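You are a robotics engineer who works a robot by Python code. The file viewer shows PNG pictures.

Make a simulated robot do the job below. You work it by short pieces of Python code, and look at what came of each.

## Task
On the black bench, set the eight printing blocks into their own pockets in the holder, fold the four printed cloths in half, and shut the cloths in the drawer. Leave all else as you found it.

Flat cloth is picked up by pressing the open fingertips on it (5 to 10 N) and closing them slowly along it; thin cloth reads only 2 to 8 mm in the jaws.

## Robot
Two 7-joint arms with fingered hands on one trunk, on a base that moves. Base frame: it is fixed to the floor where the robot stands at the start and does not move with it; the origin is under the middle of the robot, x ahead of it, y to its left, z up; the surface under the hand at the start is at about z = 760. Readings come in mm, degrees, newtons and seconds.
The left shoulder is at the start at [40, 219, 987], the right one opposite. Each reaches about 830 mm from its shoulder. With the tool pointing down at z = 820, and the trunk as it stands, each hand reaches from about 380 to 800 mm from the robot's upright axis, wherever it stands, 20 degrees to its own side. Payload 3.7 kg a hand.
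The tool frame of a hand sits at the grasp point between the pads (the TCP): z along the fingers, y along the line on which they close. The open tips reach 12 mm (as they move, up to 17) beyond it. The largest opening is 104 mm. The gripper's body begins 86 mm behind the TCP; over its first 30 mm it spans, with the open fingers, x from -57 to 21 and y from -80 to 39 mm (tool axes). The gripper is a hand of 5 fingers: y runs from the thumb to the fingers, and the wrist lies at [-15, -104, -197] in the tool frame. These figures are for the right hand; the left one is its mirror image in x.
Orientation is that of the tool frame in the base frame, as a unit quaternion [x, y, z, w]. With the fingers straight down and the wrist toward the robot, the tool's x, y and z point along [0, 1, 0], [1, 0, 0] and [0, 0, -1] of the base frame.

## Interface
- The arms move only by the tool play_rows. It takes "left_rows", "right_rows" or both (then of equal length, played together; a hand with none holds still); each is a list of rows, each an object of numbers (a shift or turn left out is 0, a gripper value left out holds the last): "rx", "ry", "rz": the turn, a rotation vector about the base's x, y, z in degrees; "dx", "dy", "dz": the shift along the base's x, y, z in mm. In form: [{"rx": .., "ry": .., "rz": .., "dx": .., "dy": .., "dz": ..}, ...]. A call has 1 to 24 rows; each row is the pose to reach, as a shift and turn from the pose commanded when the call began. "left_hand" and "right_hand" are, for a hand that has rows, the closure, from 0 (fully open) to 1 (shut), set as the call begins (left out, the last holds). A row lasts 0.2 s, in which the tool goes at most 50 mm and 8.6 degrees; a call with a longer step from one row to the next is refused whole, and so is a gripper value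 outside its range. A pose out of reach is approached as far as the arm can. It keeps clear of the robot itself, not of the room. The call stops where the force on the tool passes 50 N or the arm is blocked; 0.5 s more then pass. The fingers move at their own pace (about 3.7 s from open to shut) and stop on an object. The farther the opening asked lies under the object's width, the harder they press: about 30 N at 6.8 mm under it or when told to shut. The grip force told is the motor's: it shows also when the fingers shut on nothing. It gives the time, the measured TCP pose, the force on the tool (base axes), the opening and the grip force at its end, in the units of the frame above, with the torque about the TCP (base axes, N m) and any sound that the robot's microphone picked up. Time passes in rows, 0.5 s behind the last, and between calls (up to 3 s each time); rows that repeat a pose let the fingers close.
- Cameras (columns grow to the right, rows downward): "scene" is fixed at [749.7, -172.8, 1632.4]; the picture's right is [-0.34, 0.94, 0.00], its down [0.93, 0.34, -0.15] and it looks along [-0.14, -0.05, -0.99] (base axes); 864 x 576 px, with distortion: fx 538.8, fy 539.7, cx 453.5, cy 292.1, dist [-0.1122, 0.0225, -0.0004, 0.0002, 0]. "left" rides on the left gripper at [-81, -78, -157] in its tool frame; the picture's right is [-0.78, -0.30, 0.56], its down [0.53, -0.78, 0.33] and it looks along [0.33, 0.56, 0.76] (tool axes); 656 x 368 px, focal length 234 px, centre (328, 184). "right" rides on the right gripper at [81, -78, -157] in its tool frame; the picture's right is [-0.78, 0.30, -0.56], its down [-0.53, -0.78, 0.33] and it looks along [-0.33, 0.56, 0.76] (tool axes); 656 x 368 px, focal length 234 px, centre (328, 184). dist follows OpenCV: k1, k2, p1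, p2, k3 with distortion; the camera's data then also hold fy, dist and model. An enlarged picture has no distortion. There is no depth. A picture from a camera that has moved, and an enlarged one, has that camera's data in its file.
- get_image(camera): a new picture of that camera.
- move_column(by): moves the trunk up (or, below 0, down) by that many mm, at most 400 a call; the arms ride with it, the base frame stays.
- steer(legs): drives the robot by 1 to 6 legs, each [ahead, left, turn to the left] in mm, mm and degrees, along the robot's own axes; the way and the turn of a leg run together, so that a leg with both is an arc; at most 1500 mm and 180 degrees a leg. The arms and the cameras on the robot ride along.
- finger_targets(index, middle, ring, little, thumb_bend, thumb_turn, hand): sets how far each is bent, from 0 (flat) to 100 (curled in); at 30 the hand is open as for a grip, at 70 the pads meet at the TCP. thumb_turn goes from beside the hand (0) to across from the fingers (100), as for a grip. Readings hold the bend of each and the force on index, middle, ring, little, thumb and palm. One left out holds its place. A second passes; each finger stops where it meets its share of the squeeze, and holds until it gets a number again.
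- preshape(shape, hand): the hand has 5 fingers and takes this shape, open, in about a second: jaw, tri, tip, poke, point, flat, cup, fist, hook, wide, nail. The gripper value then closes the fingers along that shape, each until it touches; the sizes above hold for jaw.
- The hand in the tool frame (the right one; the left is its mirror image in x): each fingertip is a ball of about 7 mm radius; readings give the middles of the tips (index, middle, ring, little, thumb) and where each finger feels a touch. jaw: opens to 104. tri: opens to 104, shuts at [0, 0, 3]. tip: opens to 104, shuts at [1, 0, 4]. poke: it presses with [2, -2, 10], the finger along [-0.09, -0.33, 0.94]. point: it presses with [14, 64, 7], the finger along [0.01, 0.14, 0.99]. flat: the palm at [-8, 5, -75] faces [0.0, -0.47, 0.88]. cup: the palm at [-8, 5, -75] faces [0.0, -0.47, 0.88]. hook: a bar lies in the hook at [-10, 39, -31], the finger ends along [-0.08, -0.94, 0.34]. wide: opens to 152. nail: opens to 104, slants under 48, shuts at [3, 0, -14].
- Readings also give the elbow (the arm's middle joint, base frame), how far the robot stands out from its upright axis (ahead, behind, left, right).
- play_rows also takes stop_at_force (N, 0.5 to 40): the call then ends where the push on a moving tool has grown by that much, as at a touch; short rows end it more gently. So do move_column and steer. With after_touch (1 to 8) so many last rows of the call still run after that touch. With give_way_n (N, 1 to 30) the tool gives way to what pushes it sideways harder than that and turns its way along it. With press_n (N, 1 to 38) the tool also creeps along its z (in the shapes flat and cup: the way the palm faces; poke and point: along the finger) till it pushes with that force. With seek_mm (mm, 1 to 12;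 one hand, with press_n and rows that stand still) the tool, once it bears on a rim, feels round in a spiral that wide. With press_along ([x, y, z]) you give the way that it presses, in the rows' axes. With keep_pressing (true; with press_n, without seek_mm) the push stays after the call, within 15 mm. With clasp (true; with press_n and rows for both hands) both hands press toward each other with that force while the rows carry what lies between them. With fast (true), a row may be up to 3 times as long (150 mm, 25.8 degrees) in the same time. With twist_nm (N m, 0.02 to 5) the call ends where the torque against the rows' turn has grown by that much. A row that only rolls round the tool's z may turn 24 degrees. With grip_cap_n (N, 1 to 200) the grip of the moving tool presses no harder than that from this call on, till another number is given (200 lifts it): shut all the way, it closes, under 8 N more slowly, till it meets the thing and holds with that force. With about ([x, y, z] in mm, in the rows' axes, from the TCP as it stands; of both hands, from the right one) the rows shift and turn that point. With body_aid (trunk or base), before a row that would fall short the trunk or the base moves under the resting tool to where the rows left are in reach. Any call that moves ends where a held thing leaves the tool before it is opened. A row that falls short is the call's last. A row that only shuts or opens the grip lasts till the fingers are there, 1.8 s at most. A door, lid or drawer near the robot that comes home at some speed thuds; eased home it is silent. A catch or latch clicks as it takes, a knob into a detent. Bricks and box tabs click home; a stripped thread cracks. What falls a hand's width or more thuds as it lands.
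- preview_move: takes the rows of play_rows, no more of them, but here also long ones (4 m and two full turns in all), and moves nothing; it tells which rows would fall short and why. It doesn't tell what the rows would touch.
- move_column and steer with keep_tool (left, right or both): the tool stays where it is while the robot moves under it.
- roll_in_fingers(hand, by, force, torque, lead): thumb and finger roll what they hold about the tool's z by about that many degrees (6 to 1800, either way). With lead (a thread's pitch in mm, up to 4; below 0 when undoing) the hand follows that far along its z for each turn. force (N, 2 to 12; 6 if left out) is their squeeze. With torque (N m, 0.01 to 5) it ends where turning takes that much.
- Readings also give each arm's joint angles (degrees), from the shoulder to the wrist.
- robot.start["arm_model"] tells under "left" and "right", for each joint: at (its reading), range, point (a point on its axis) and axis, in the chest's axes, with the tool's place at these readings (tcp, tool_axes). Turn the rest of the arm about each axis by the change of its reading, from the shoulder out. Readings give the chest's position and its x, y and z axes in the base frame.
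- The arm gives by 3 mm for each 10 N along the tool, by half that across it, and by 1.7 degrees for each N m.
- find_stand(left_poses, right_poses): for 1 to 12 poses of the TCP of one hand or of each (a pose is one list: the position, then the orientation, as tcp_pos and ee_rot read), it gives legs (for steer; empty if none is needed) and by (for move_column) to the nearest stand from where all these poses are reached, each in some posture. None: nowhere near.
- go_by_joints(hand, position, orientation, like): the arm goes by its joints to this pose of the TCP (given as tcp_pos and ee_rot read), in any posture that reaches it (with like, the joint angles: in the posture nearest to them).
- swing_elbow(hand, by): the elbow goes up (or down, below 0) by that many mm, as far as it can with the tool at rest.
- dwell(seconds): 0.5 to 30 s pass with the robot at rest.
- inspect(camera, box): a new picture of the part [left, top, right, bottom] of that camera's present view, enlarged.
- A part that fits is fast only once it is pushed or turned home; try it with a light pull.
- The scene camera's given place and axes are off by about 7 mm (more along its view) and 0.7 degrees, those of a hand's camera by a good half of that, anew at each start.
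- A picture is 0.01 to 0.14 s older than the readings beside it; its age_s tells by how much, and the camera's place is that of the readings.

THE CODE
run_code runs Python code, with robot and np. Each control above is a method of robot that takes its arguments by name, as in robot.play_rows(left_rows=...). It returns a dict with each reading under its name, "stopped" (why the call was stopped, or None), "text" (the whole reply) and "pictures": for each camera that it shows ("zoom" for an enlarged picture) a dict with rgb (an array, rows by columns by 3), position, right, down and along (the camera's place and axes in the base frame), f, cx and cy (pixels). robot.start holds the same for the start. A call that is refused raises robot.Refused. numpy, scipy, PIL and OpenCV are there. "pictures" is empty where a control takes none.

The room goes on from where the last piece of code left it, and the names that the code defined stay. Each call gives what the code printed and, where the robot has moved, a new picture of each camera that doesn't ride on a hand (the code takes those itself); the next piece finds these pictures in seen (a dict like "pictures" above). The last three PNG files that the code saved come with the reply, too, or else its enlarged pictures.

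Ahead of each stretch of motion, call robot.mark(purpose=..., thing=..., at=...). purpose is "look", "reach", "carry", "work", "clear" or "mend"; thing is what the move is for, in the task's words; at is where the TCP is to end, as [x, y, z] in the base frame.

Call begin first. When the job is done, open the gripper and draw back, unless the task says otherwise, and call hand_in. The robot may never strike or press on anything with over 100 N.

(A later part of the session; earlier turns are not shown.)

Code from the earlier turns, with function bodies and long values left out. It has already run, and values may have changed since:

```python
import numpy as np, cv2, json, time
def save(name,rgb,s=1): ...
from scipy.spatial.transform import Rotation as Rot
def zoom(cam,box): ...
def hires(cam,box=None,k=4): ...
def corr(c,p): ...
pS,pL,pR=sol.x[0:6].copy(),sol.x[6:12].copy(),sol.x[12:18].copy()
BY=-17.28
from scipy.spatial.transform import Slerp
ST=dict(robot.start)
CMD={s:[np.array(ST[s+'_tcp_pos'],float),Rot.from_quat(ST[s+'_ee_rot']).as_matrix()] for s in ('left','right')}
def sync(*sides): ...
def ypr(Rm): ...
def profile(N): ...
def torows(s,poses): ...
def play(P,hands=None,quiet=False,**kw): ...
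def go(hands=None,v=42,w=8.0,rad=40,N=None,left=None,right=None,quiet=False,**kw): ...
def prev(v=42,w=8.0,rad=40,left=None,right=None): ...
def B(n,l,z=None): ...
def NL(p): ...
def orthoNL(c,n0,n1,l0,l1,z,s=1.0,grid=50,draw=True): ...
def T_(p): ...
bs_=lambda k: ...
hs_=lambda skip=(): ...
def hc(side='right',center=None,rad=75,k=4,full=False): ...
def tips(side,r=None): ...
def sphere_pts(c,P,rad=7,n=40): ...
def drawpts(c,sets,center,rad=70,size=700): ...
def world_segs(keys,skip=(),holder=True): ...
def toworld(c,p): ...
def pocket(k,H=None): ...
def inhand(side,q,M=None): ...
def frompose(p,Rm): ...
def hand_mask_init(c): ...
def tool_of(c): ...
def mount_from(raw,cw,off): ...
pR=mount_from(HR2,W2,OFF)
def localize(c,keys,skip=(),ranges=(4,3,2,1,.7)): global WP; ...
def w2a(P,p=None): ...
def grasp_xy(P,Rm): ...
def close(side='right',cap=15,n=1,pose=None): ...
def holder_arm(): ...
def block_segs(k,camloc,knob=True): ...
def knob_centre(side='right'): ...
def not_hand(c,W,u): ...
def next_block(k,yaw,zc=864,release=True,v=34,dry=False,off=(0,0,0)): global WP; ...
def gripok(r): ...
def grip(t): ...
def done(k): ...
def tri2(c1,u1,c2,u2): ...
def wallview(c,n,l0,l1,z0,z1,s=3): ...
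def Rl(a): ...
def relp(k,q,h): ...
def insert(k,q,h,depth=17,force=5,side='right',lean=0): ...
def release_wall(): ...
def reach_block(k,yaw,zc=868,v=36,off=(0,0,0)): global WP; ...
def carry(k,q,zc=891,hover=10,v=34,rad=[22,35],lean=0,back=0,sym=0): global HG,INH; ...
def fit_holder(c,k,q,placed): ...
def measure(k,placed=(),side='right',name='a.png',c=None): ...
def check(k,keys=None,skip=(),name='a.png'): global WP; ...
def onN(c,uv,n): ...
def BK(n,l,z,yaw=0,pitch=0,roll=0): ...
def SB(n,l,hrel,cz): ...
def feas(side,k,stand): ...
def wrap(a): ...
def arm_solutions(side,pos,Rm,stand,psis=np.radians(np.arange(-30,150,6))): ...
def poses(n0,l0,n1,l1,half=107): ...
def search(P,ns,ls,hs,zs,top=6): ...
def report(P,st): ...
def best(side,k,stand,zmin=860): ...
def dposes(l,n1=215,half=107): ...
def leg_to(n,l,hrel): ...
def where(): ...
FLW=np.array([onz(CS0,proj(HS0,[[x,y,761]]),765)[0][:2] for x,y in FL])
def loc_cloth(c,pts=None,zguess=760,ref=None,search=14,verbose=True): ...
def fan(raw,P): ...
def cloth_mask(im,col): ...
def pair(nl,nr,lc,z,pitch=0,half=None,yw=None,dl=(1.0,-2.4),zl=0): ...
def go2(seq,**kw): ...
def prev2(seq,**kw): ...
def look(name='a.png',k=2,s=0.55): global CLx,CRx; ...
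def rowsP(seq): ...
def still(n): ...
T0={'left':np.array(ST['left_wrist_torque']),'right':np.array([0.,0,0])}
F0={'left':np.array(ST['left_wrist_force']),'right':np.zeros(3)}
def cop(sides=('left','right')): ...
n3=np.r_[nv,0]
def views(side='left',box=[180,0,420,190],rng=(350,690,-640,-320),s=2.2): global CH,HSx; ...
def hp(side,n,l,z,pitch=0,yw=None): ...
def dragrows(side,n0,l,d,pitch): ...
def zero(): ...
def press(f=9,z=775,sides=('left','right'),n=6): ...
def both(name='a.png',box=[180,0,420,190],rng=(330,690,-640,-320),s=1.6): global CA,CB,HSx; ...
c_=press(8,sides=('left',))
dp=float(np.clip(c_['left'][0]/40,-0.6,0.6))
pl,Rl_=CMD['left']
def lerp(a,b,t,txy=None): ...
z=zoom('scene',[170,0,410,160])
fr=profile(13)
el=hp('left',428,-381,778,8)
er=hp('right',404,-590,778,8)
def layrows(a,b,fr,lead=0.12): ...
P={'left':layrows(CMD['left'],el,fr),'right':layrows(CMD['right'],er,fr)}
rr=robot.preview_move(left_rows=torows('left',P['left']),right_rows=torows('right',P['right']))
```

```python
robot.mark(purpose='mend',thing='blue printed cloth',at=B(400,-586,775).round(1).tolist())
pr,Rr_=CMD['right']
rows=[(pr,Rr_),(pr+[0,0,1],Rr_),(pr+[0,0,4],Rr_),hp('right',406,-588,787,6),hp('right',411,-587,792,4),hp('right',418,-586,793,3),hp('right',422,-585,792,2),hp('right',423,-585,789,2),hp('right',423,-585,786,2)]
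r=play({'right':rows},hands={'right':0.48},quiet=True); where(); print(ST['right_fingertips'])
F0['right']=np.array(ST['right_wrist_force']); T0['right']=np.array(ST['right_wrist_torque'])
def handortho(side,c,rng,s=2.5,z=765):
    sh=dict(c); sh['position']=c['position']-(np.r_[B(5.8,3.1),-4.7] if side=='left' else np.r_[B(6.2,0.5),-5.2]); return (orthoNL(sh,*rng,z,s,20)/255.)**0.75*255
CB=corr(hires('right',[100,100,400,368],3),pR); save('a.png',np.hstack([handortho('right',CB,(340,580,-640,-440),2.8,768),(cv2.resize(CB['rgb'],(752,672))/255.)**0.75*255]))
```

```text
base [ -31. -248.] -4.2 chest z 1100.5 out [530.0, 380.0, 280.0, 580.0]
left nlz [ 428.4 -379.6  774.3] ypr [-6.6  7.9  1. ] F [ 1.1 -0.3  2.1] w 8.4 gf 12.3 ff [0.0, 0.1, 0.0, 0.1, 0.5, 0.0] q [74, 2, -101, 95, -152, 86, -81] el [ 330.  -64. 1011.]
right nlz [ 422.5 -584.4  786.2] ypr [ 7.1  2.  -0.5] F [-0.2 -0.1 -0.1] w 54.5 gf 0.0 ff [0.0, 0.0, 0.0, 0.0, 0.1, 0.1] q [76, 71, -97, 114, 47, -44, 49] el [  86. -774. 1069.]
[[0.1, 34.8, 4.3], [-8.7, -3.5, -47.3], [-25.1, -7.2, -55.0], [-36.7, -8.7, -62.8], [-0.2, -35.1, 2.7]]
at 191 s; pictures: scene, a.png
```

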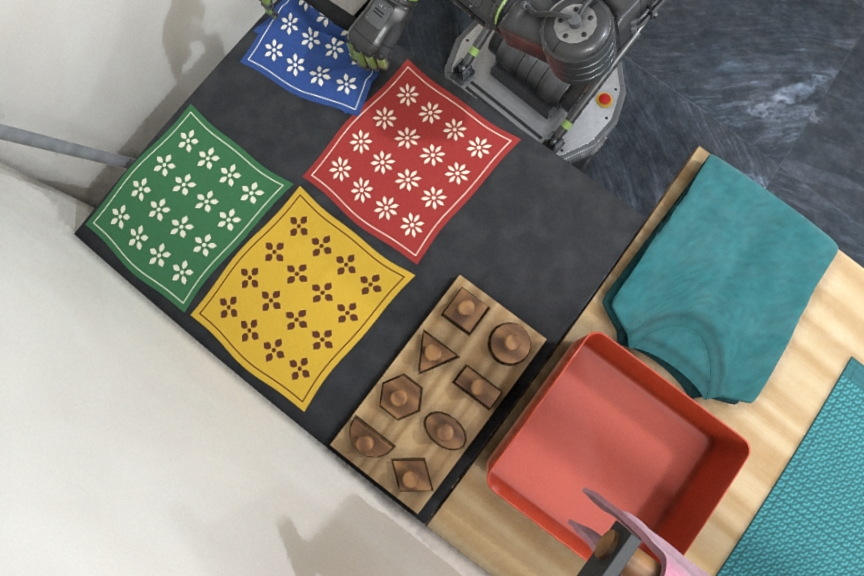

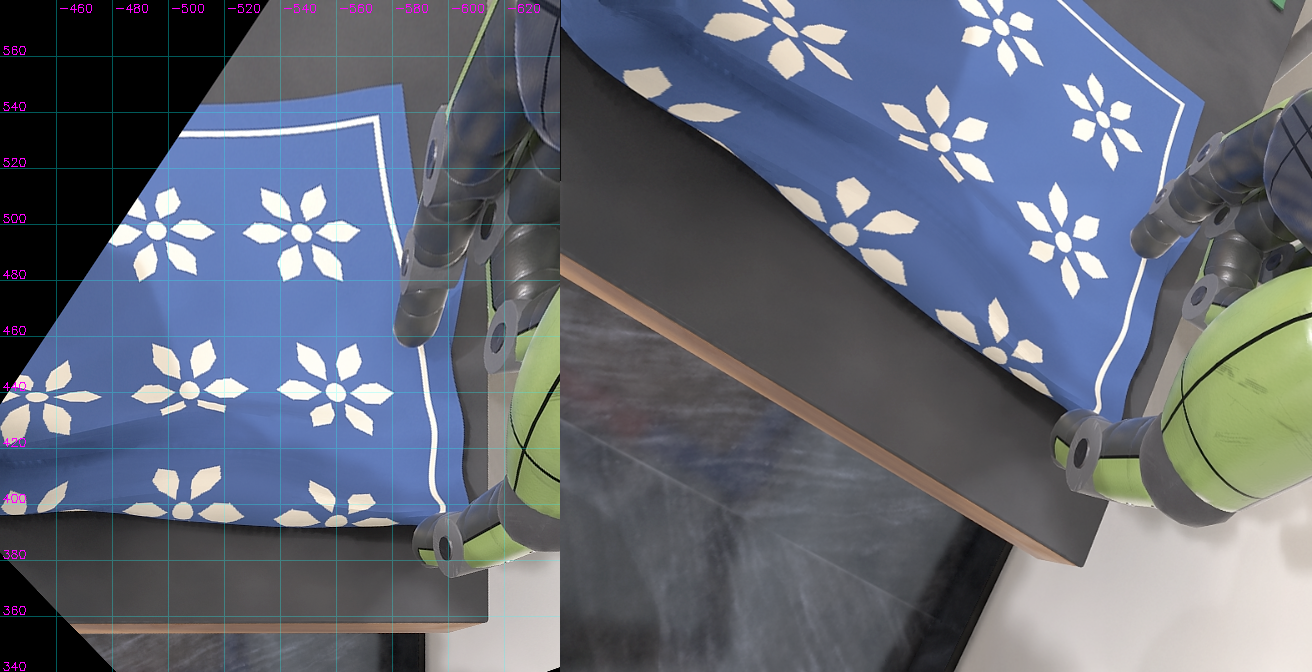

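```python
rows=[hp('right',423,-585,z,4) for z in (782,778,777,777,777,777)]
r=play({'right':rows},press_n=5,quiet=True); where(); cop(['right'])
p,Rm=CMD['right']; m=7
rows=[(p,Rm)]+[(p-n3*14*(i+1)/5,Rl(2.0*(i+1)/5)@Rm) for i in range(5)]; rows+=[rows[-1]]
r=play({'right':rows},hands={'right':0.75},press_n=5,grip_cap_n=12,quiet=True); where(); cop(['right']); print(ST['right_fingertips'])
both()
```

```text
base [ -31. -248.] -4.2 chest z 1100.4 out [530.0, 380.0, 280.0, 580.0]
left nlz [ 428.2 -379.4  774.3] ypr [-6.6  7.9  1. ] F [ 0.8 -0.2  2.5] w 8.4 gf 11.6 ff [0.0, 0.0, 0.1, 0.0, 0.8, 0.0] q [74, 2, -101, 95, -152, 86, -81] el [ 330.  -65. 1011.]
right nlz [ 423.8 -583.6  774.9] ypr [ 7.2  3.6 -0.7] F [-0.2 -0.3  4.4] w 54.7 gf 0.1 ff [0.0, 0.1, 0.0, 0.0, 4.5, 0.0] q [73, 71, -97, 113, 42, -41, 52] el [  85. -773. 1064.]
right F [-0.1 -0.2  4.5] T [ 0.02  0.17 -0.02] centre of pressure n,l [-37.  -6.]
base [ -31. -248.] -4.2 chest z 1100.4 out [500.0, 380.0, 280.0, 590.0]
left nlz [ 428.4 -379.5  774.3] ypr [-6.6  7.9  1. ] F [ 0.7 -0.3  2.3] w 8.4 gf 11.5 ff [0.0, 0.0, 0.0, 0.0, 0.5, 0.0] q [74, 2, -101, 95, -152, 86, -81] el [ 330.  -65. 1011.]
right nlz [ 411.7 -583.4  772.7] ypr [ 7.1  6.1 -0.9] F [3.5 0.2 5.4] w 11.6 gf 0.9 ff [0.1, 0.0, 0.0, 0.0, 3.1, 0.0] q [70, 74, -96, 117, 35, -40, 58] el [  70. -777. 1062.]
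right F [ 3.6 -0.8  5.5] T [ 0.01  0.02 -0.02] centre of pressure n,l [-5.  0.]
[[0.9, 11.0, 3.6], [-8.0, -3.4, -48.7], [-24.2, -7.1, -57.4], [-36.3, -8.0, -63.7], [-0.1, -10.8, 0.4]]
at 196 s; pictures: scene, a.png
```

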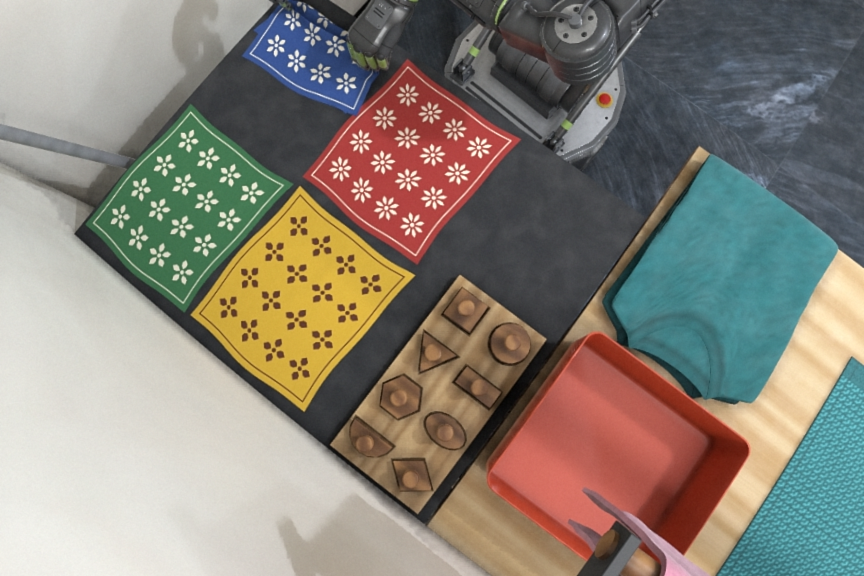

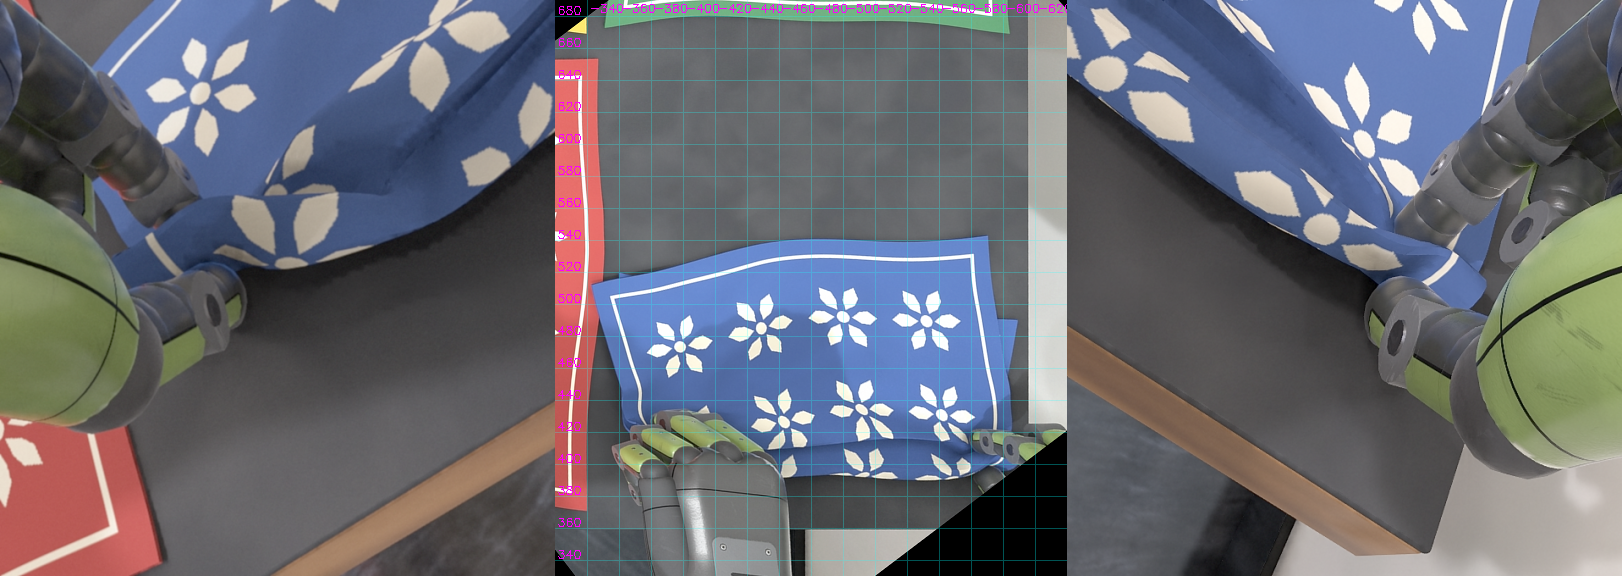

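```python
sync('right'); pr,Rr_=CMD['right']
rows=[(pr,Rr_),(pr+[0,0,1.5],Rr_),hp('right',412,-584,781,4),hp('right',414,-584,790,2),hp('right',419,-584,793,0),hp('right',424,-584,792,-2),hp('right',426,-584,786,-2.5),hp('right',426,-584,781,-2.5)]
r=play({'right':rows},hands={'right':0.62},quiet=True); print(ST['right_fingertips'],r['stopped'])
if not r['stopped']:
    s=np.r_[0,0,0,np.cumsum([.06,.12,.15,.15,.15,.15,.14,.08]),1]; z=[778,776.5,776]+[776]*9
    r=play({'right':[hp('right',426-46*a,-584-3*a,zz,-2.5) for a,zz in zip(s,z)]},press_n=3,quiet=True)
where(); cop(['right']); both()
```

```text
[[0.4, 26.7, 4.3], [-7.9, -3.0, -47.4], [-25.2, -7.3, -55.6], [-36.5, -8.4, -62.0], [0.6, -27.8, 3.1]] None
base [ -31. -248.] -4.2 chest z 1100.2 out [500.0, 380.0, 280.0, 590.0]
left nlz [ 428.4 -379.5  774.3] ypr [-6.6  7.9  1. ] F [ 0.7 -0.6  2. ] w 8.4 gf 12.1 ff [0.0, 0.1, 0.1, 0.0, 0.5, 0.0] q [74, 2, -101, 95, -152, 86, -81] el [ 330.  -64. 1011.]
right nlz [ 378.4 -587.6  774.7] ypr [ 7.1 -2.5  0.3] F [1.4 0.3 3. ] w 42.9 gf 0.0 ff [0.0, 0.1, 0.1, 0.1, 0.1, 0.0] q [72, 76, -95, 119, 49, -46, 48] el [  62. -780. 1070.]
right F [ 1.6 -0.1  3.1] T [-0.05 -0.05 -0.01] centre of pressure n,l [ 20. -10.]
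at 202 s; pictures: scene, a.png
```

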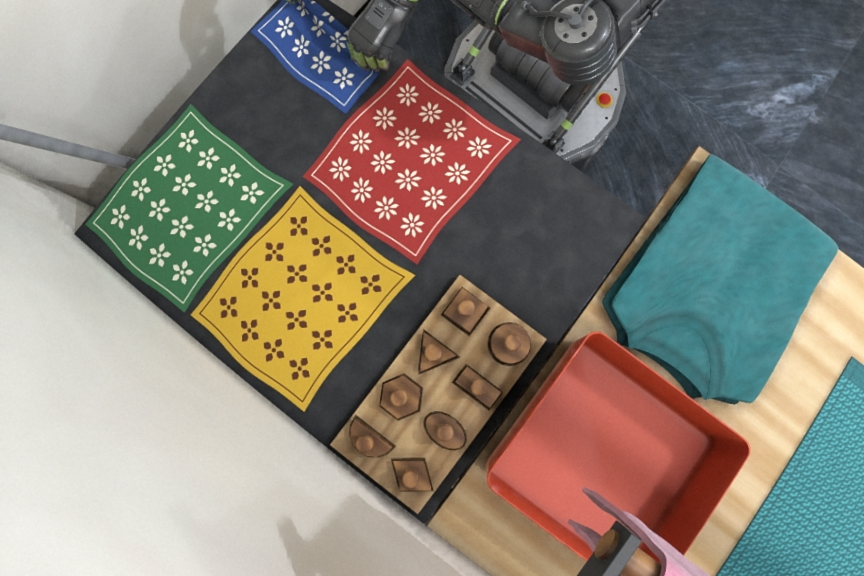

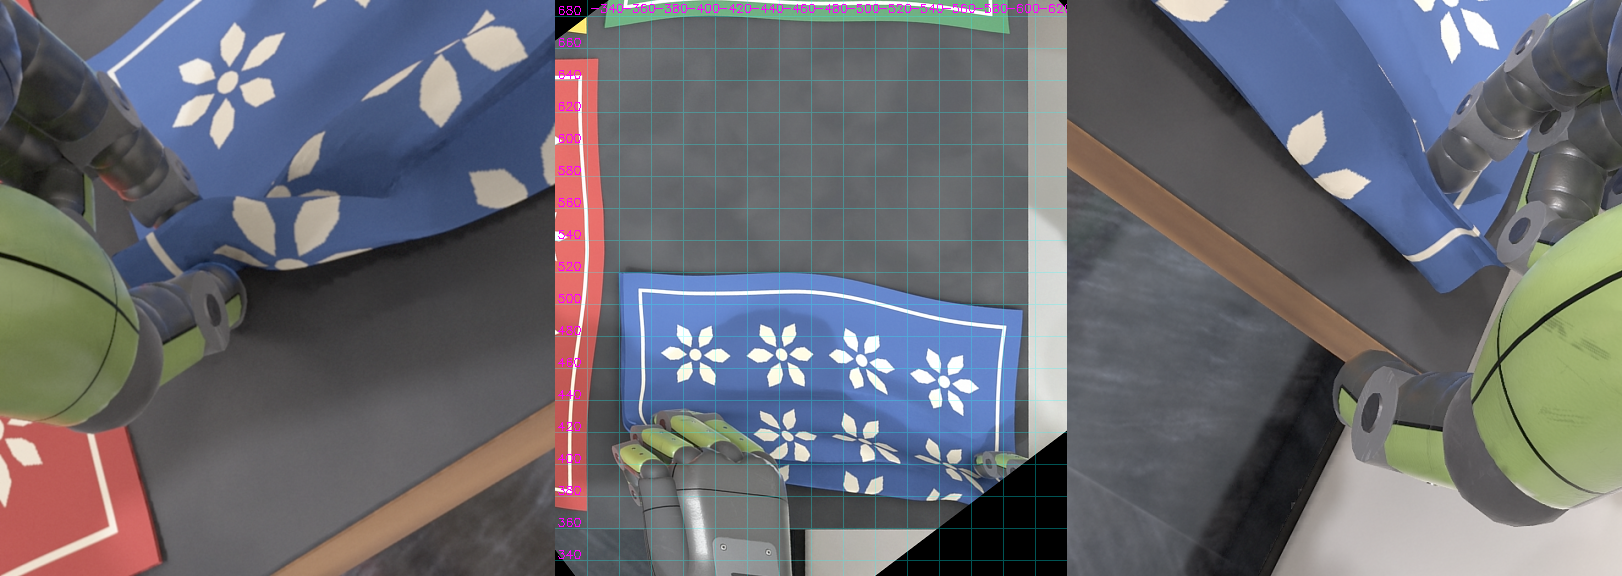

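```python
sync(); pl,Rl_=CMD['left']; pr,Rr_=CMD['right']
robot.mark(purpose='clear',thing='blue printed cloth',at=(pr+[0,0,45]).round(1).tolist())
zs=[1,3,5,6,8,14,26,38,46]; ns=[0,0,-1,-3,-6,-8,-8,-8,-8]
r=play({'left':[(pl+[0,0,z]+n3*a,Rl_) for z,a in zip(zs,ns)],'right':[(pr+[0,0,z]+n3*min(z,20)*0.3,Rr_) for z in zs]},hands={'left':0.65,'right':0.65},quiet=True); print(r['stopped'])
robot.mark(purpose='reach',thing='red printed cloth',at=B(521,-326,773).round(1).tolist())
kl=[hp('left',524,-115.5,822,0.4),hp('left',524,-115.5,783,0.4)]; kr=[hp('right',520.5,-326,822,-0.4),hp('right',520.5,-326,783,-0.4)]
rr=prev(left=kl,right=kr,rad=25,v=34)
if 'every row is in reach' in rr['text']: r=go(left=kl,right=kr,rad=25,v=34,quiet=True)
where(); zero()
look(k=2,s=0.55); FR=FLW[32:47]; a,_=loc_cloth(CLx,np.vstack([FR,FLW[:16]])); b,_=loc_cloth(CRx,np.vstack([FR,FLW[:32]]))
HSx=corr(hires('scene',[180,0,540,270],4),pS); save('b.png',(orthoNL(HSx,330,690,-640,-60,765,2,20)/255.)**0.8*255); print(ST['left_fingertips'],ST['right_fingertips'])
```

```text
None
11 rows: every row is in reach
left fingertips at the last pose, as now bent (base frame): [[490.0, -277.0, 779.0], [467.0, -257.0, 830.0], [470.0, -241.0, 838.0], [474.0, -229.0, 844.0], [442.0, -255.0, 779.0]]
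right fingertips at the last pose, as now bent (base frame): [[424.0, -470.0, 776.0], [395.0, -474.0, 829.0], [389.0, -489.0, 837.0], [386.0, -501.0, 844.0], [375.0, -461.0, 779.0]]
base [ -31. -248.] -4.2 chest z 1100.6 out [600.0, 380.0, 500.0, 390.0]
left nlz [ 524.5 -116.7  782.5] ypr [-7.1  0.8 -0.1] F [ 0.1 -0.3  0.3] w 39.5 gf 0.0 ff [0.1, 0.0, 0.1, 0.1, 0.0, 0.1] q [78, 45, -97, 103, -138, 59, -109] el [ 274.  158. 1051.]
right nlz [ 520.1 -326.2  781.4] ypr [ 7.  -0.6 -0.1] F [-0.3  0.   0.1] w 32.1 gf 0.0 ff [0.1, 0.0, 0.0, 0.0, 0.1, 0.1] q [75, 24, -91, 91, 43, -65, 66] el [ 271. -604. 1023.]
24 flowers at [ 644. -199.] world->arm n,l,z [ 5.3  2.5 -5.4] [-0.09  0.09 -0.03] med res 0.15
30 flowers at [ 730. -320.] world->arm n,l,z [ 5.5 -1.4 -3.2] [ 0.   -0.41 -0.07] med res 0.17
[[0.1, 25.9, 4.1], [8.8, -3.4, -48.1], [25.7, -7.0, -55.2], [37.0, -8.4, -61.9], [-0.2, -26.5, 2.6]] [[0.1, 25.3, 4.8], [-9.4, -4.8, -48.1], [-25.2, -7.3, -55.6], [-37.4, -8.1, -61.5], [-0.3, -24.9, 2.9]]
at 207 s; pictures: scene, a.png, b.png
```

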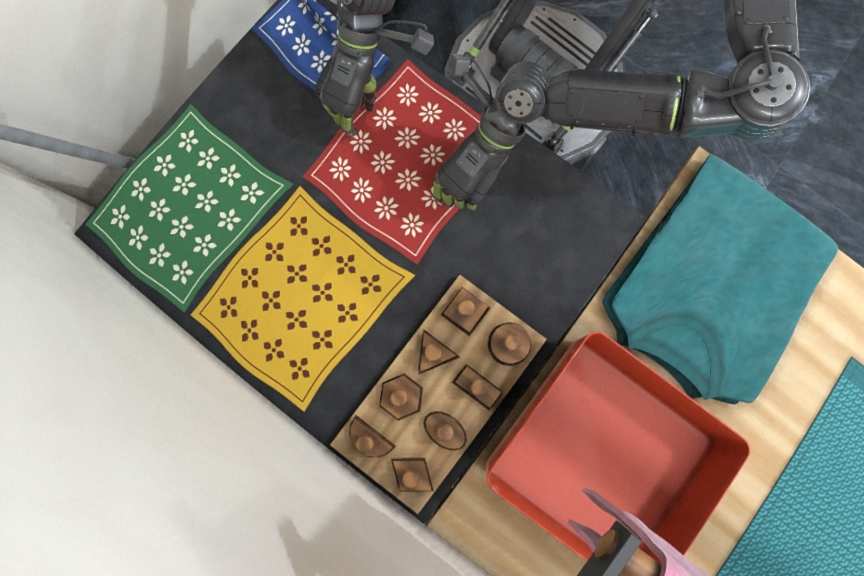

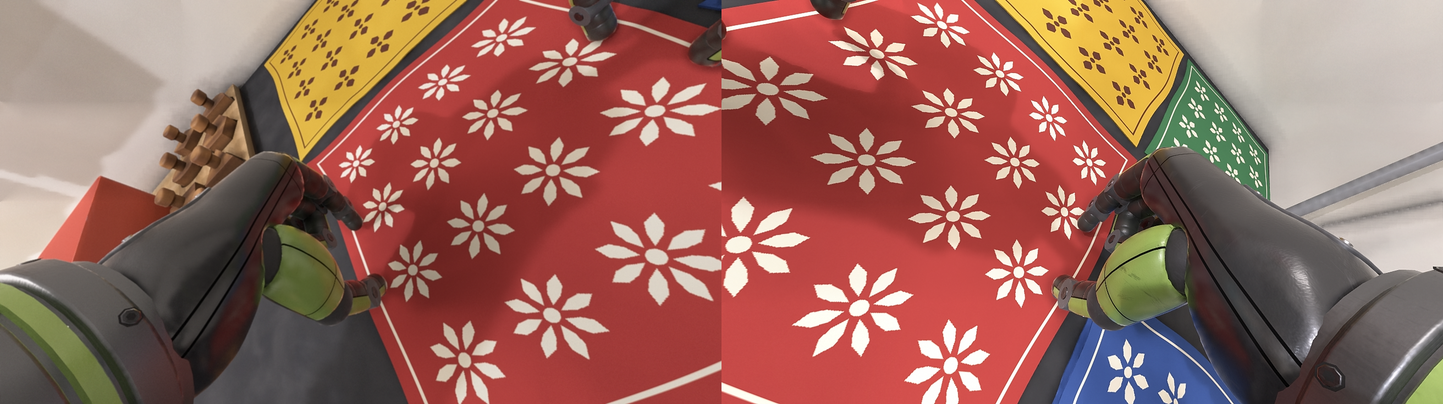

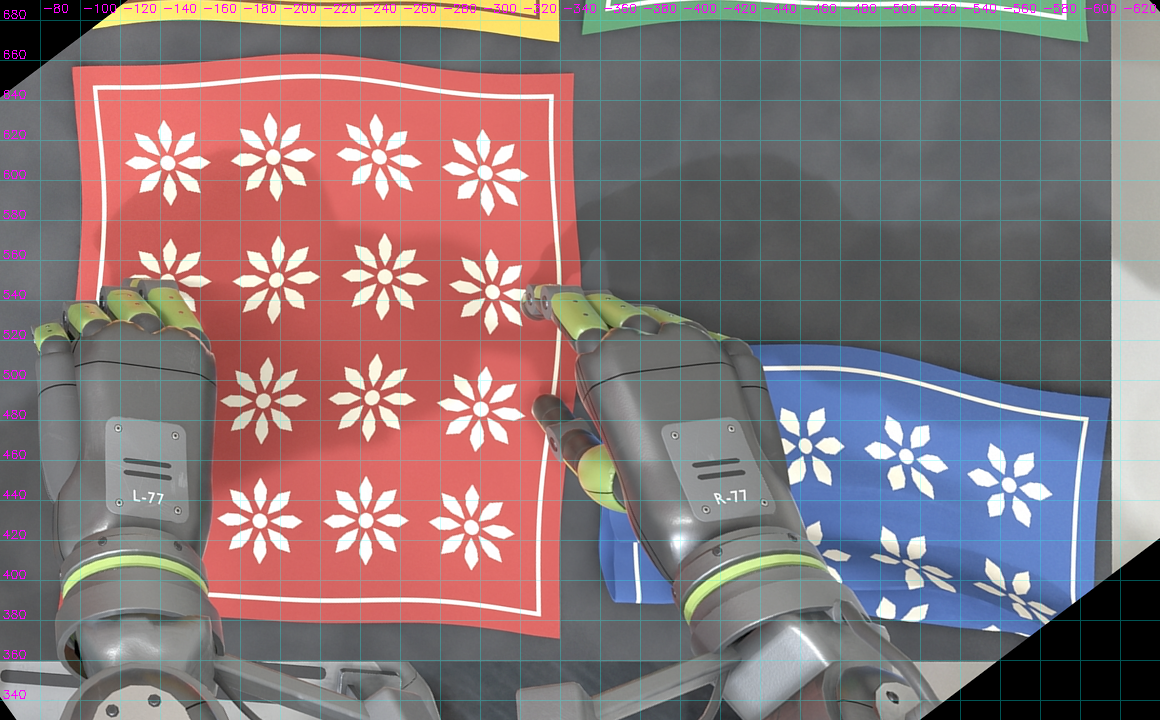

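```python
where()
```

```text
base [ -31. -248.] -4.2 chest z 1100.6 out [600.0, 380.0, 500.0, 390.0]
left nlz [ 524.5 -116.7  782.5] ypr [-7.1  0.8 -0.1] F [ 0.1 -0.3  0.3] w 39.5 gf 0.0 ff [0.1, 0.0, 0.1, 0.1, 0.0, 0.1] q [78, 45, -97, 103, -138, 59, -109] el [ 274.  158. 1051.]
right nlz [ 520.1 -326.2  781.4] ypr [ 7.  -0.6 -0.1] F [-0.3  0.   0.1] w 32.1 gf 0.0 ff [0.1, 0.0, 0.0, 0.0, 0.1, 0.1] q [75, 24, -91, 91, 43, -65, 66] el [ 271. -604. 1023.]
at 207 s; pictures: none, as the robot has not moved
```

```python
both('a.png',box=[280,30,540,270],rng=(330,690,-380,-60))
c=corr(hires('scene',[60,0,660,430],2),pS)
save('b.png',(orthoNL(c,330,1000,-660,200,762,1.2,50)/255.)**0.8*255)
print(ST['text'])
```

```text
clock: 207.3
left_tcp_pos: [466.2, -267.2, 782.5]
left_ee_rot: [0.841, 0.542, 0.003, 0.006]
left_wrist_force: [0.0, -0.3, 0.3]
left_wrist_torque: [0.06, 0.03, 0.02]
left_grip_width: 39.5
left_gripper_force: 0.0
left_shape: tip
left_bend: [55.0, 93.0, 95.0, 96.0, 54.0, 100.0]
left_finger forces: [0.1, 0.0, 0.1, 0.1, 0.0, 0.1]
left_fingertips: [[0.1, 25.9, 4.1], [8.8, -3.4, -48.1], [25.7, -7.0, -55.2], [37.0, -8.4, -61.9], [-0.2, -26.5, 2.6]]
left_joint angles: [78.5, 45.1, -97.4, 102.6, -138.2, 59.3, -109.1]
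left_elbow: [308.9, 69.2, 1051.0]
right_tcp_pos: [399.7, -466.0, 781.4]
right_ee_rot: [0.768, 0.641, -0.004, -0.003]
right_wrist_force: [-0.3, 0.1, 0.1]
right_wrist_torque: [0.01, -0.03, 0.01]
right_grip_width: 32.1
right_gripper_force: 0.0
right_shape: tip
right_bend: [55.0, 93.0, 95.0, 96.0, 58.0, 100.0]
right_finger forces: [0.1, 0.0, 0.0, 0.0, 0.1, 0.1]
right_fingertips: [[0.1, 25.3, 4.8], [-9.4, -4.8, -48.1], [-25.2, -7.3, -55.6], [-37.4, -8.1, -61.5], [-0.3, -24.9, 2.9]]
right_joint angles: [74.9, 24.1, -91.3, 90.9, 42.7, -64.8, 66.0]
right_elbow: [79.0, -656.9, 1023.2]
left joints allow a turn about the tool's z of: [40.0, -160.0]
right joints allow a turn about the tool's z of: [110.0, -110.0]
trunk travel left (down, up): [-338.0, 133.0]
robot x, y, heading: [-103.7, -227.7, -21.5]
stands out: [600.0, 380.0, 500.0, 390.0]
chest position: [-100.0, -230.0, 1100.6]
chest axes: [[0.9292, -0.3696, -0.0025], [0.3696, 0.9292, -0.0006], [0.0025, -0.0004, 1.0]]
at 207 s; pictures: a.png, b.png
```

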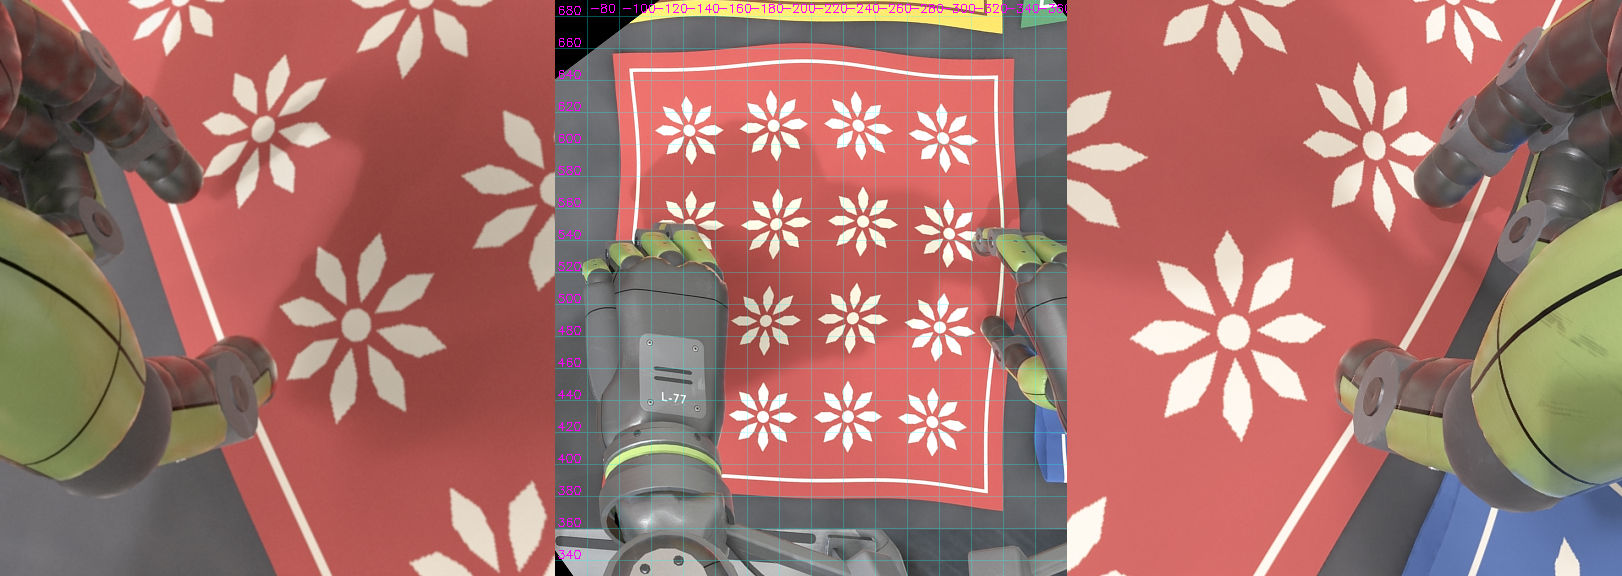

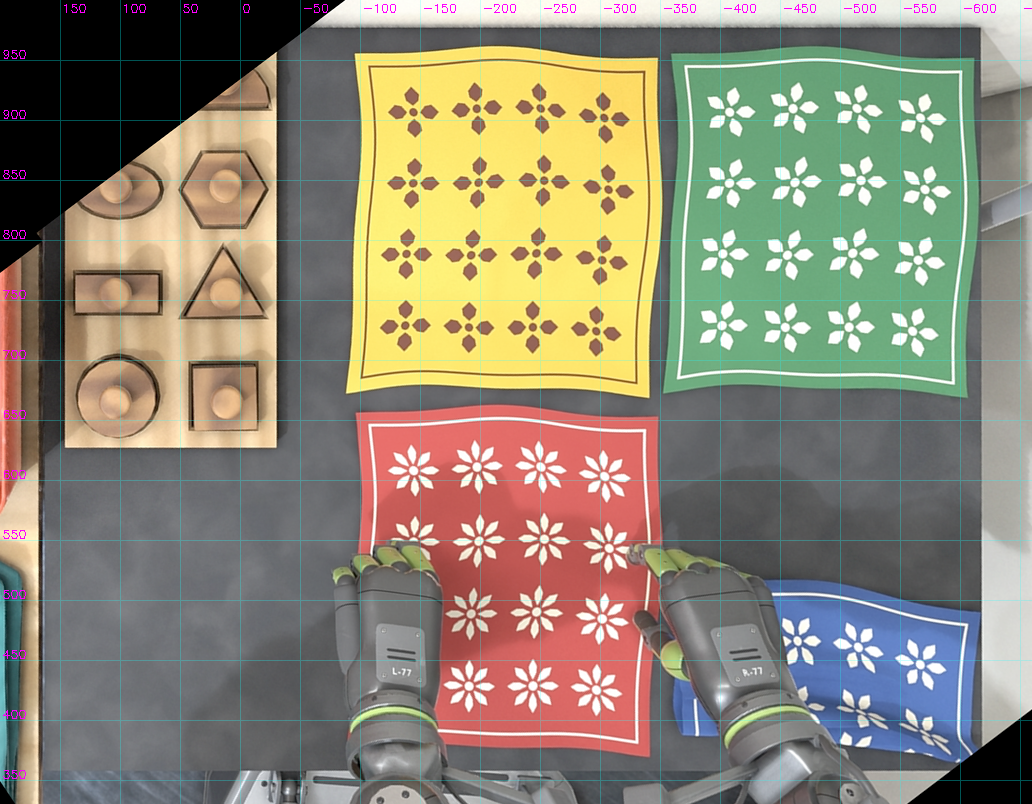

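```python
p=(CMD['left'][0]+CMD['right'][0])/2
robot.mark(purpose='reach',thing='red printed cloth',at=[float(CMD['right'][0][0]),float(CMD['right'][0][1]),773.0])
cp=press(8,z=774.5,n=6)
print(ST['left_fingertips'],ST['right_fingertips'])
```

```text
base [ -31. -248.] -4.2 chest z 1100.5 out [600.0, 380.0, 500.0, 390.0]
left nlz [ 526.6 -117.5  773.8] ypr [-7.1  0.9 -0. ] F [ 2.6 -0.1  8.2] w 37.8 gf 0.1 ff [0.1, 0.0, 0.1, 0.1, 0.1, 0.1] q [77, 44, -98, 101, -139, 58, -109] el [ 276.  155. 1046.]
right nlz [ 522.5 -325.9  774.4] ypr [ 7.  -0.1 -0.1] F [2.5 0.  6.5] w 36.3 gf 8.7 ff [3.8, 0.0, 0.0, 0.1, 0.0, 0.1] q [74, 24, -91, 90, 41, -64, 66] el [ 270. -603. 1017.]
left F [ 2.4 -0.6  7.9] T [ 0.08  0.14 -0.03] centre of pressure n,l [-20.   4.]
right F [ 2.7 -0.8  6.4] T [-0.05 -0.14 -0.04] centre of pressure n,l [23. -1.]
[[-0.5, 25.5, 3.4], [8.0, -4.3, -47.5], [25.4, -6.9, -54.9], [36.3, -8.6, -62.5], [-0.1, -23.9, 2.5]] [[0.6, 23.7, 3.9], [-9.0, -3.3, -48.8], [-25.9, -7.3, -54.7], [-35.7, -7.9, -61.6], [-0.1, -24.5, 1.9]]
at 209 s; pictures: scene
```

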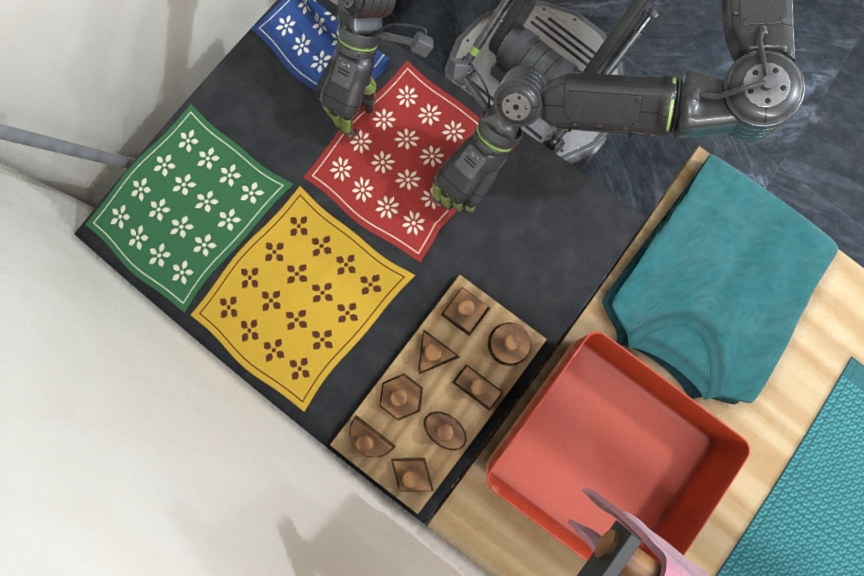

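```python
def tilt(dp,f=8,n=4):
    P={}
    for s in dp:
        p,Rm=CMD[s]; P[s]=[(p.copy(),Rl(dp[s])@Rm)]*n
    play(P,press_n=f,quiet=True); where(); return cop(tuple(dp))
print({s:(np.r_[NL(CMD[s][0]),CMD[s][0][2]].round(1),(ypr(CMD[s][1])-[BY,0,0]).round(2)) for s in CMD})
robot.mark(purpose='work',thing='red printed cloth',at=[float(CMD['right'][0][0]),float(CMD['right'][0][1]),773.0])
cp=tilt({'left':-0.6,'right':0.6})
print(ST['left_fingertips'],ST['right_fingertips'])
```

```text
{'left': (array([ 526.6, -117.5,  773.8]), array([-7.12,  0.92, -0.05])), 'right': (array([ 522.5, -325.9,  774.4]), array([ 6.98, -0.07, -0.09]))}
base [ -31. -248.] -4.2 chest z 1100.5 out [600.0, 380.0, 500.0, 390.0]
left nlz [ 526.7 -117.3  774. ] ypr [-7.2  0.5 -0.2] F [ 3.7 -0.8  7.5] w 40.5 gf 0.1 ff [0.0, 0.0, 0.0, 0.0, 0.1, 0.0] q [78, 44, -98, 101, -138, 58, -109] el [ 276.  155. 1047.]
right nlz [ 520.9 -325.4  773.3] ypr [7.1 0.1 0.2] F [-0.2  0.6  8.7] w 24.5 gf 0.5 ff [1.6, 0.1, 0.0, 0.0, 0.0, 0.0] q [74, 24, -91, 90, 41, -64, 66] el [ 269. -603. 1016.]
left F [ 3.3 -1.6  7.2] T [ 0.05  0.08 -0.01] centre of pressure n,l [-13.   3.]
right F [0.3 0.5 8.6] T [0.03 0.1  0.02] centre of pressure n,l [-13.   0.]
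[[0.1, 26.2, 3.9], [8.0, -4.3, -47.5], [25.4, -6.9, -54.9], [36.3, -8.6, -62.5], [-0.3, -27.8, 2.8]] [[1.0, 13.4, 2.6], [-7.4, -4.1, -50.2], [-24.6, -6.1, -58.3], [-36.4, -7.7, -63.4], [-0.1, -16.0, 0.8]]
at 211 s; pictures: scene
```

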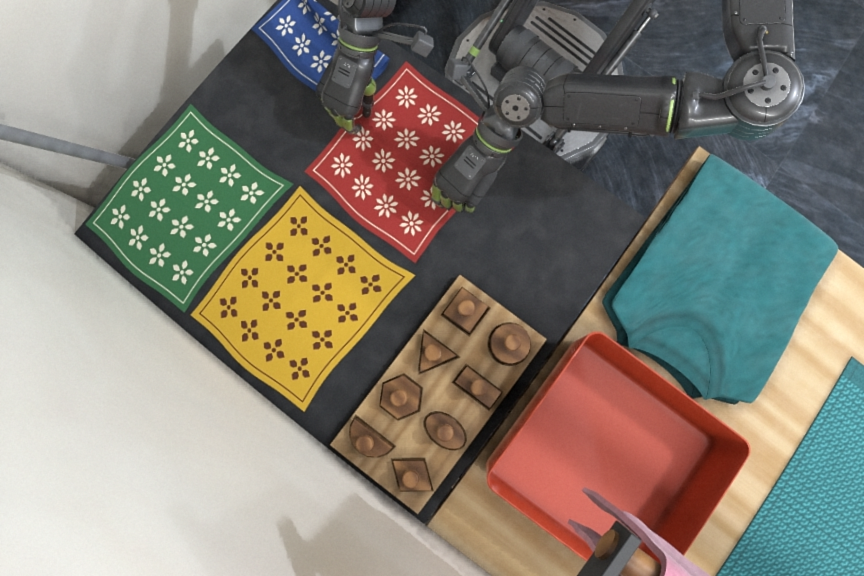

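```python
both('a.png',box=[280,30,540,270],rng=(330,690,-380,-60))
print(ST['text'])
```

```text
clock: 210.6
left_tcp_pos: [468.1, -268.5, 774.0]
left_ee_rot: [0.841, 0.541, 0.001, 0.005]
left_wrist_force: [3.3, -1.9, 7.5]
left_mean force: [3.36, -1.66, 7.66]
left_wrist_torque: [0.09, 0.07, 0.01]
left_grip_width: 40.5
left_gripper_force: 0.1
left_shape: tip
left_bend: [55.0, 93.0, 95.0, 96.0, 54.0, 100.0]
left_finger forces: [0.0, 0.0, 0.0, 0.0, 0.1, 0.0]
left_fingertips: [[0.1, 26.2, 3.9], [8.0, -4.3, -47.5], [25.4, -6.9, -54.9], [36.3, -8.6, -62.5], [-0.3, -27.8, 2.8]]
left_joint angles: [77.5, 44.4, -97.5, 100.9, -138.5, 58.3, -109.3]
left_elbow: [310.1, 66.1, 1047.1]
right_tcp_pos: [400.7, -465.4, 773.3]
right_ee_rot: [0.767, 0.641, 0.002, 0.0]
right_wrist_force: [0.0, 0.6, 8.7]
right_mean force: [-0.1, 0.61, 8.27]
right_wrist_torque: [0.05, 0.07, 0.03]
right_grip_width: 24.5
right_gripper_force: 0.5
right_shape: tip
right_bend: [66.0, 95.0, 97.0, 97.0, 60.0, 100.0]
right_finger forces: [1.6, 0.1, 0.0, 0.0, 0.0, 0.0]
right_fingertips: [[1.0, 13.4, 2.6], [-7.4, -4.1, -50.2], [-24.6, -6.1, -58.3], [-36.4, -7.7, -63.4], [-0.1, -16.0, 0.8]]
right_touch: [[4.1, 14.7, 10.7], -, -, -, -]
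right_joint angles: [73.5, 24.0, -91.2, 90.2, 41.0, -63.6, 66.4]
right_elbow: [78.0, -655.9, 1016.1]
left joints allow a turn about the tool's z of: [30.0, -150.0]
right joints allow a turn about the tool's z of: [110.0, -110.0]
trunk travel left (down, up): [-338.0, 133.0]
robot x, y, heading: [-103.7, -227.7, -21.5]
stands out: [600.0, 380.0, 500.0, 390.0]
chest position: [-101.5, -229.6, 1100.5]
chest axes: [[0.9292, -0.3696, -0.0011], [0.3696, 0.9292, -0.0005], [0.0012, 0.0, 1.0]]
at 211 s; pictures: a.png
```

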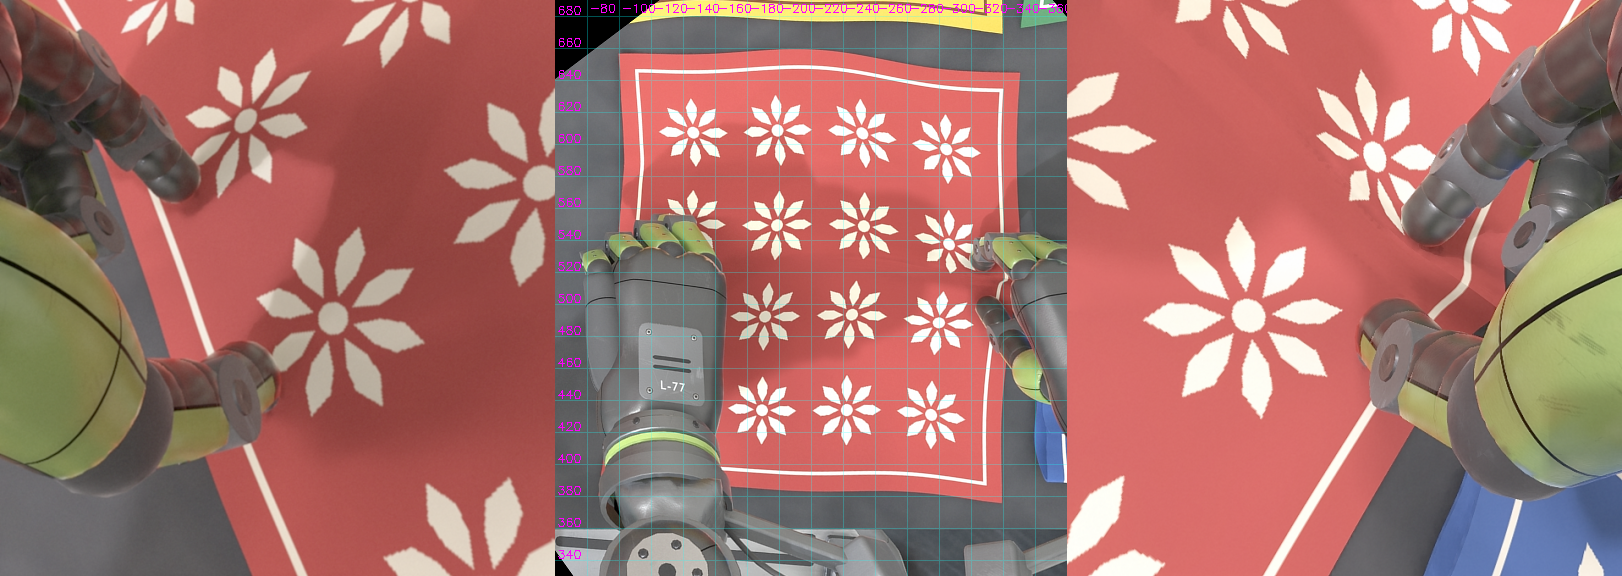

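```python
r=play(still(12),hands={'left':1.0,'right':1.0},press_n=8,grip_cap_n=7,quiet=True); where(); cop()
print(ST['left_fingertips'],ST['right_fingertips'])
both('a.png',box=[280,30,540,270],rng=(330,690,-380,-60))
```

```text
base [ -31. -248.] -4.2 chest z 1100.5 out [600.0, 380.0, 500.0, 390.0]
left nlz [ 525.5 -117.6  774.2] ypr [-7.1  0.3 -0.3] F [ 2.4 -1.3  8.5] w 34.8 gf 0.0 ff [0.1, 0.0, 0.0, 0.1, 0.0, 0.0] q [78, 44, -98, 101, -138, 58, -110] el [ 277.  154. 1047.]
right nlz [ 518.9 -325.5  773.9] ypr [ 7.1 -0.2  0.1] F [-4.   0.2  8. ] w 9.9 gf 6.9 ff [0.0, 0.1, 0.0, 0.0, 0.1, 0.0] q [74, 24, -91, 90, 41, -64, 66] el [ 269. -603. 1016.]
left F [ 1.9 -1.7  8.2] T [0.08 0.1  0.  ] centre of pressure n,l [-15.   6.]
right F [-3.5  1.3  7.9] T [ 0.01  0.14 -0.02] centre of pressure n,l [-17.  -3.]
[[-0.4, 24.4, 3.8], [8.0, -4.3, -47.5], [25.4, -6.9, -54.9], [36.3, -8.6, -62.5], [-0.6, -23.6, 2.7]] [[1.9, 3.8, 1.5], [-7.7, -3.6, -58.4], [-24.9, -4.7, -65.0], [-37.1, -6.0, -70.1], [-0.5, -11.1, 1.9]]
at 218 s; pictures: scene, a.png
```

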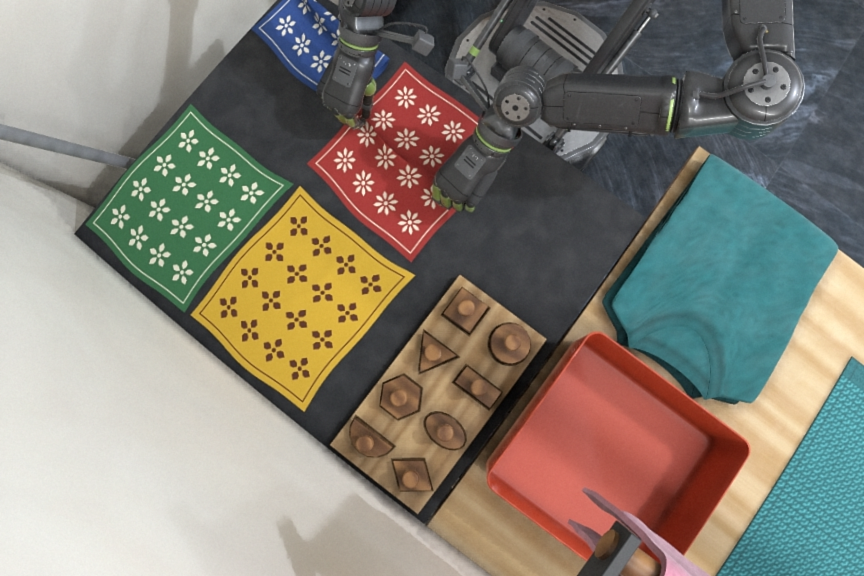

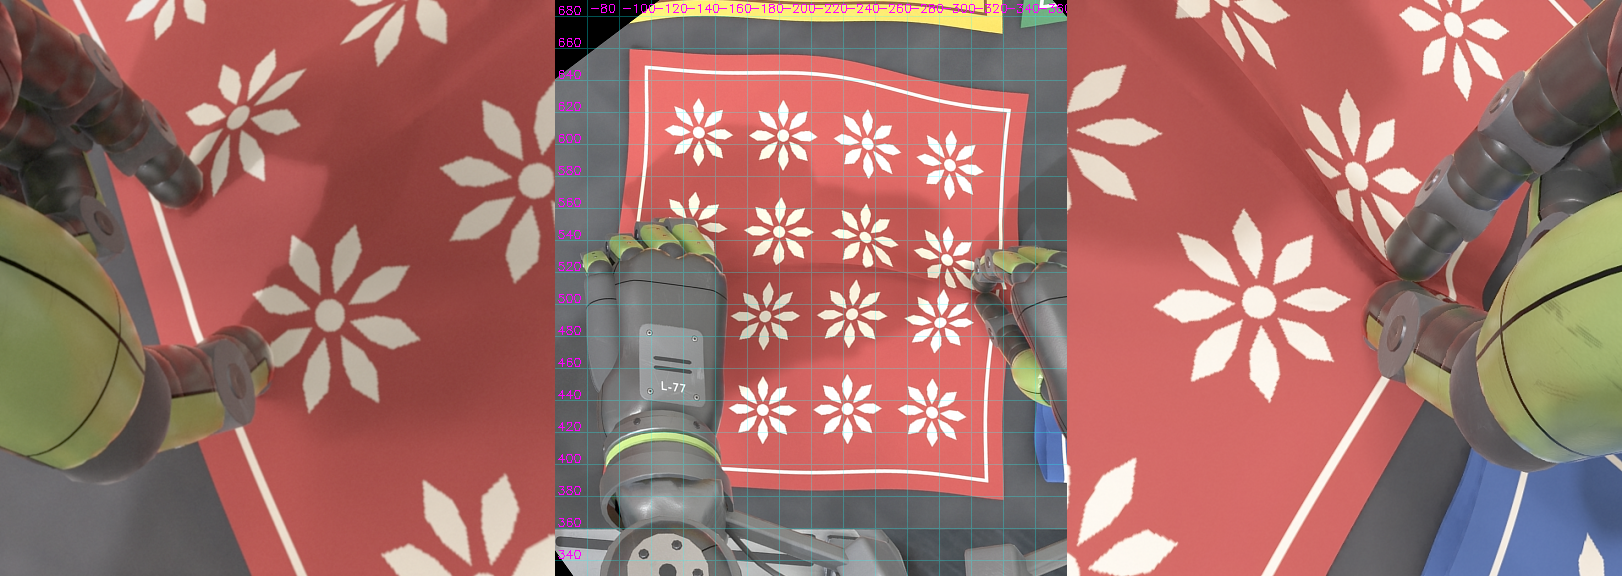

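```python
print(ST['text'])
```

```text
clock: 218.3
left_tcp_pos: [466.8, -268.4, 774.2]
left_ee_rot: [0.841, 0.542, -0.001, 0.004]
left_wrist_force: [1.9, -2.0, 8.5]
left_mean force: [0.49, -1.24, 8.04]
left_wrist_torque: [0.12, 0.11, 0.02]
left_grip_width: 34.8
left_gripper_force: 0.0
left_shape: tip
left_bend: [56.0, 93.0, 95.0, 96.0, 57.0, 100.0]
left_finger forces: [0.1, 0.0, 0.0, 0.1, 0.0, 0.0]
left_fingertips: [[-0.4, 24.4, 3.8], [8.0, -4.3, -47.5], [25.4, -6.9, -54.9], [36.3, -8.6, -62.5], [-0.6, -23.6, 2.7]]
left_joint angles: [77.6, 44.3, -97.5, 100.7, -138.0, 58.2, -109.5]
left_elbow: [310.1, 65.0, 1047.0]
right_tcp_pos: [398.8, -464.9, 773.9]
right_ee_rot: [0.767, 0.641, 0.0, -0.002]
right_wrist_force: [-3.8, 1.4, 8.0]
right_mean force: [-3.87, 1.39, 7.98]
right_wrist_torque: [0.04, 0.15, -0.01]
right_grip_width: 9.9
right_gripper_force: 6.9
right_shape: tip
right_bend: [72.0, 100.0, 100.0, 100.0, 66.0, 100.0]
right_finger forces: [0.0, 0.1, 0.0, 0.0, 0.1, 0.0]
right_fingertips: [[1.9, 3.8, 1.5], [-7.7, -3.6, -58.4], [-24.9, -4.7, -65.0], [-37.1, -6.0, -70.1], [-0.5, -11.1, 1.9]]
right_joint angles: [73.5, 24.0, -91.1, 90.4, 41.3, -63.9, 66.2]
right_elbow: [78.0, -655.9, 1016.1]
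left joints allow a turn about the tool's z of: [30.0, -150.0]
right joints allow a turn about the tool's z of: [110.0, -110.0]
trunk travel left (down, up): [-338.0, 133.0]
robot x, y, heading: [-103.7, -227.7, -21.5]
stands out: [600.0, 380.0, 500.0, 390.0]
chest position: [-102.4, -229.5, 1100.5]
chest axes: [[0.9292, -0.3696, -0.0002], [0.3696, 0.9292, -0.0002], [0.0003, 0.0001, 1.0]]
at 218 s; pictures: none, as the robot has not moved
```

```python
r=robot.get_image(camera='left'); print(r['text'])
```

```text
taken
at 218 s; pictures: none, as the robot has not moved
```

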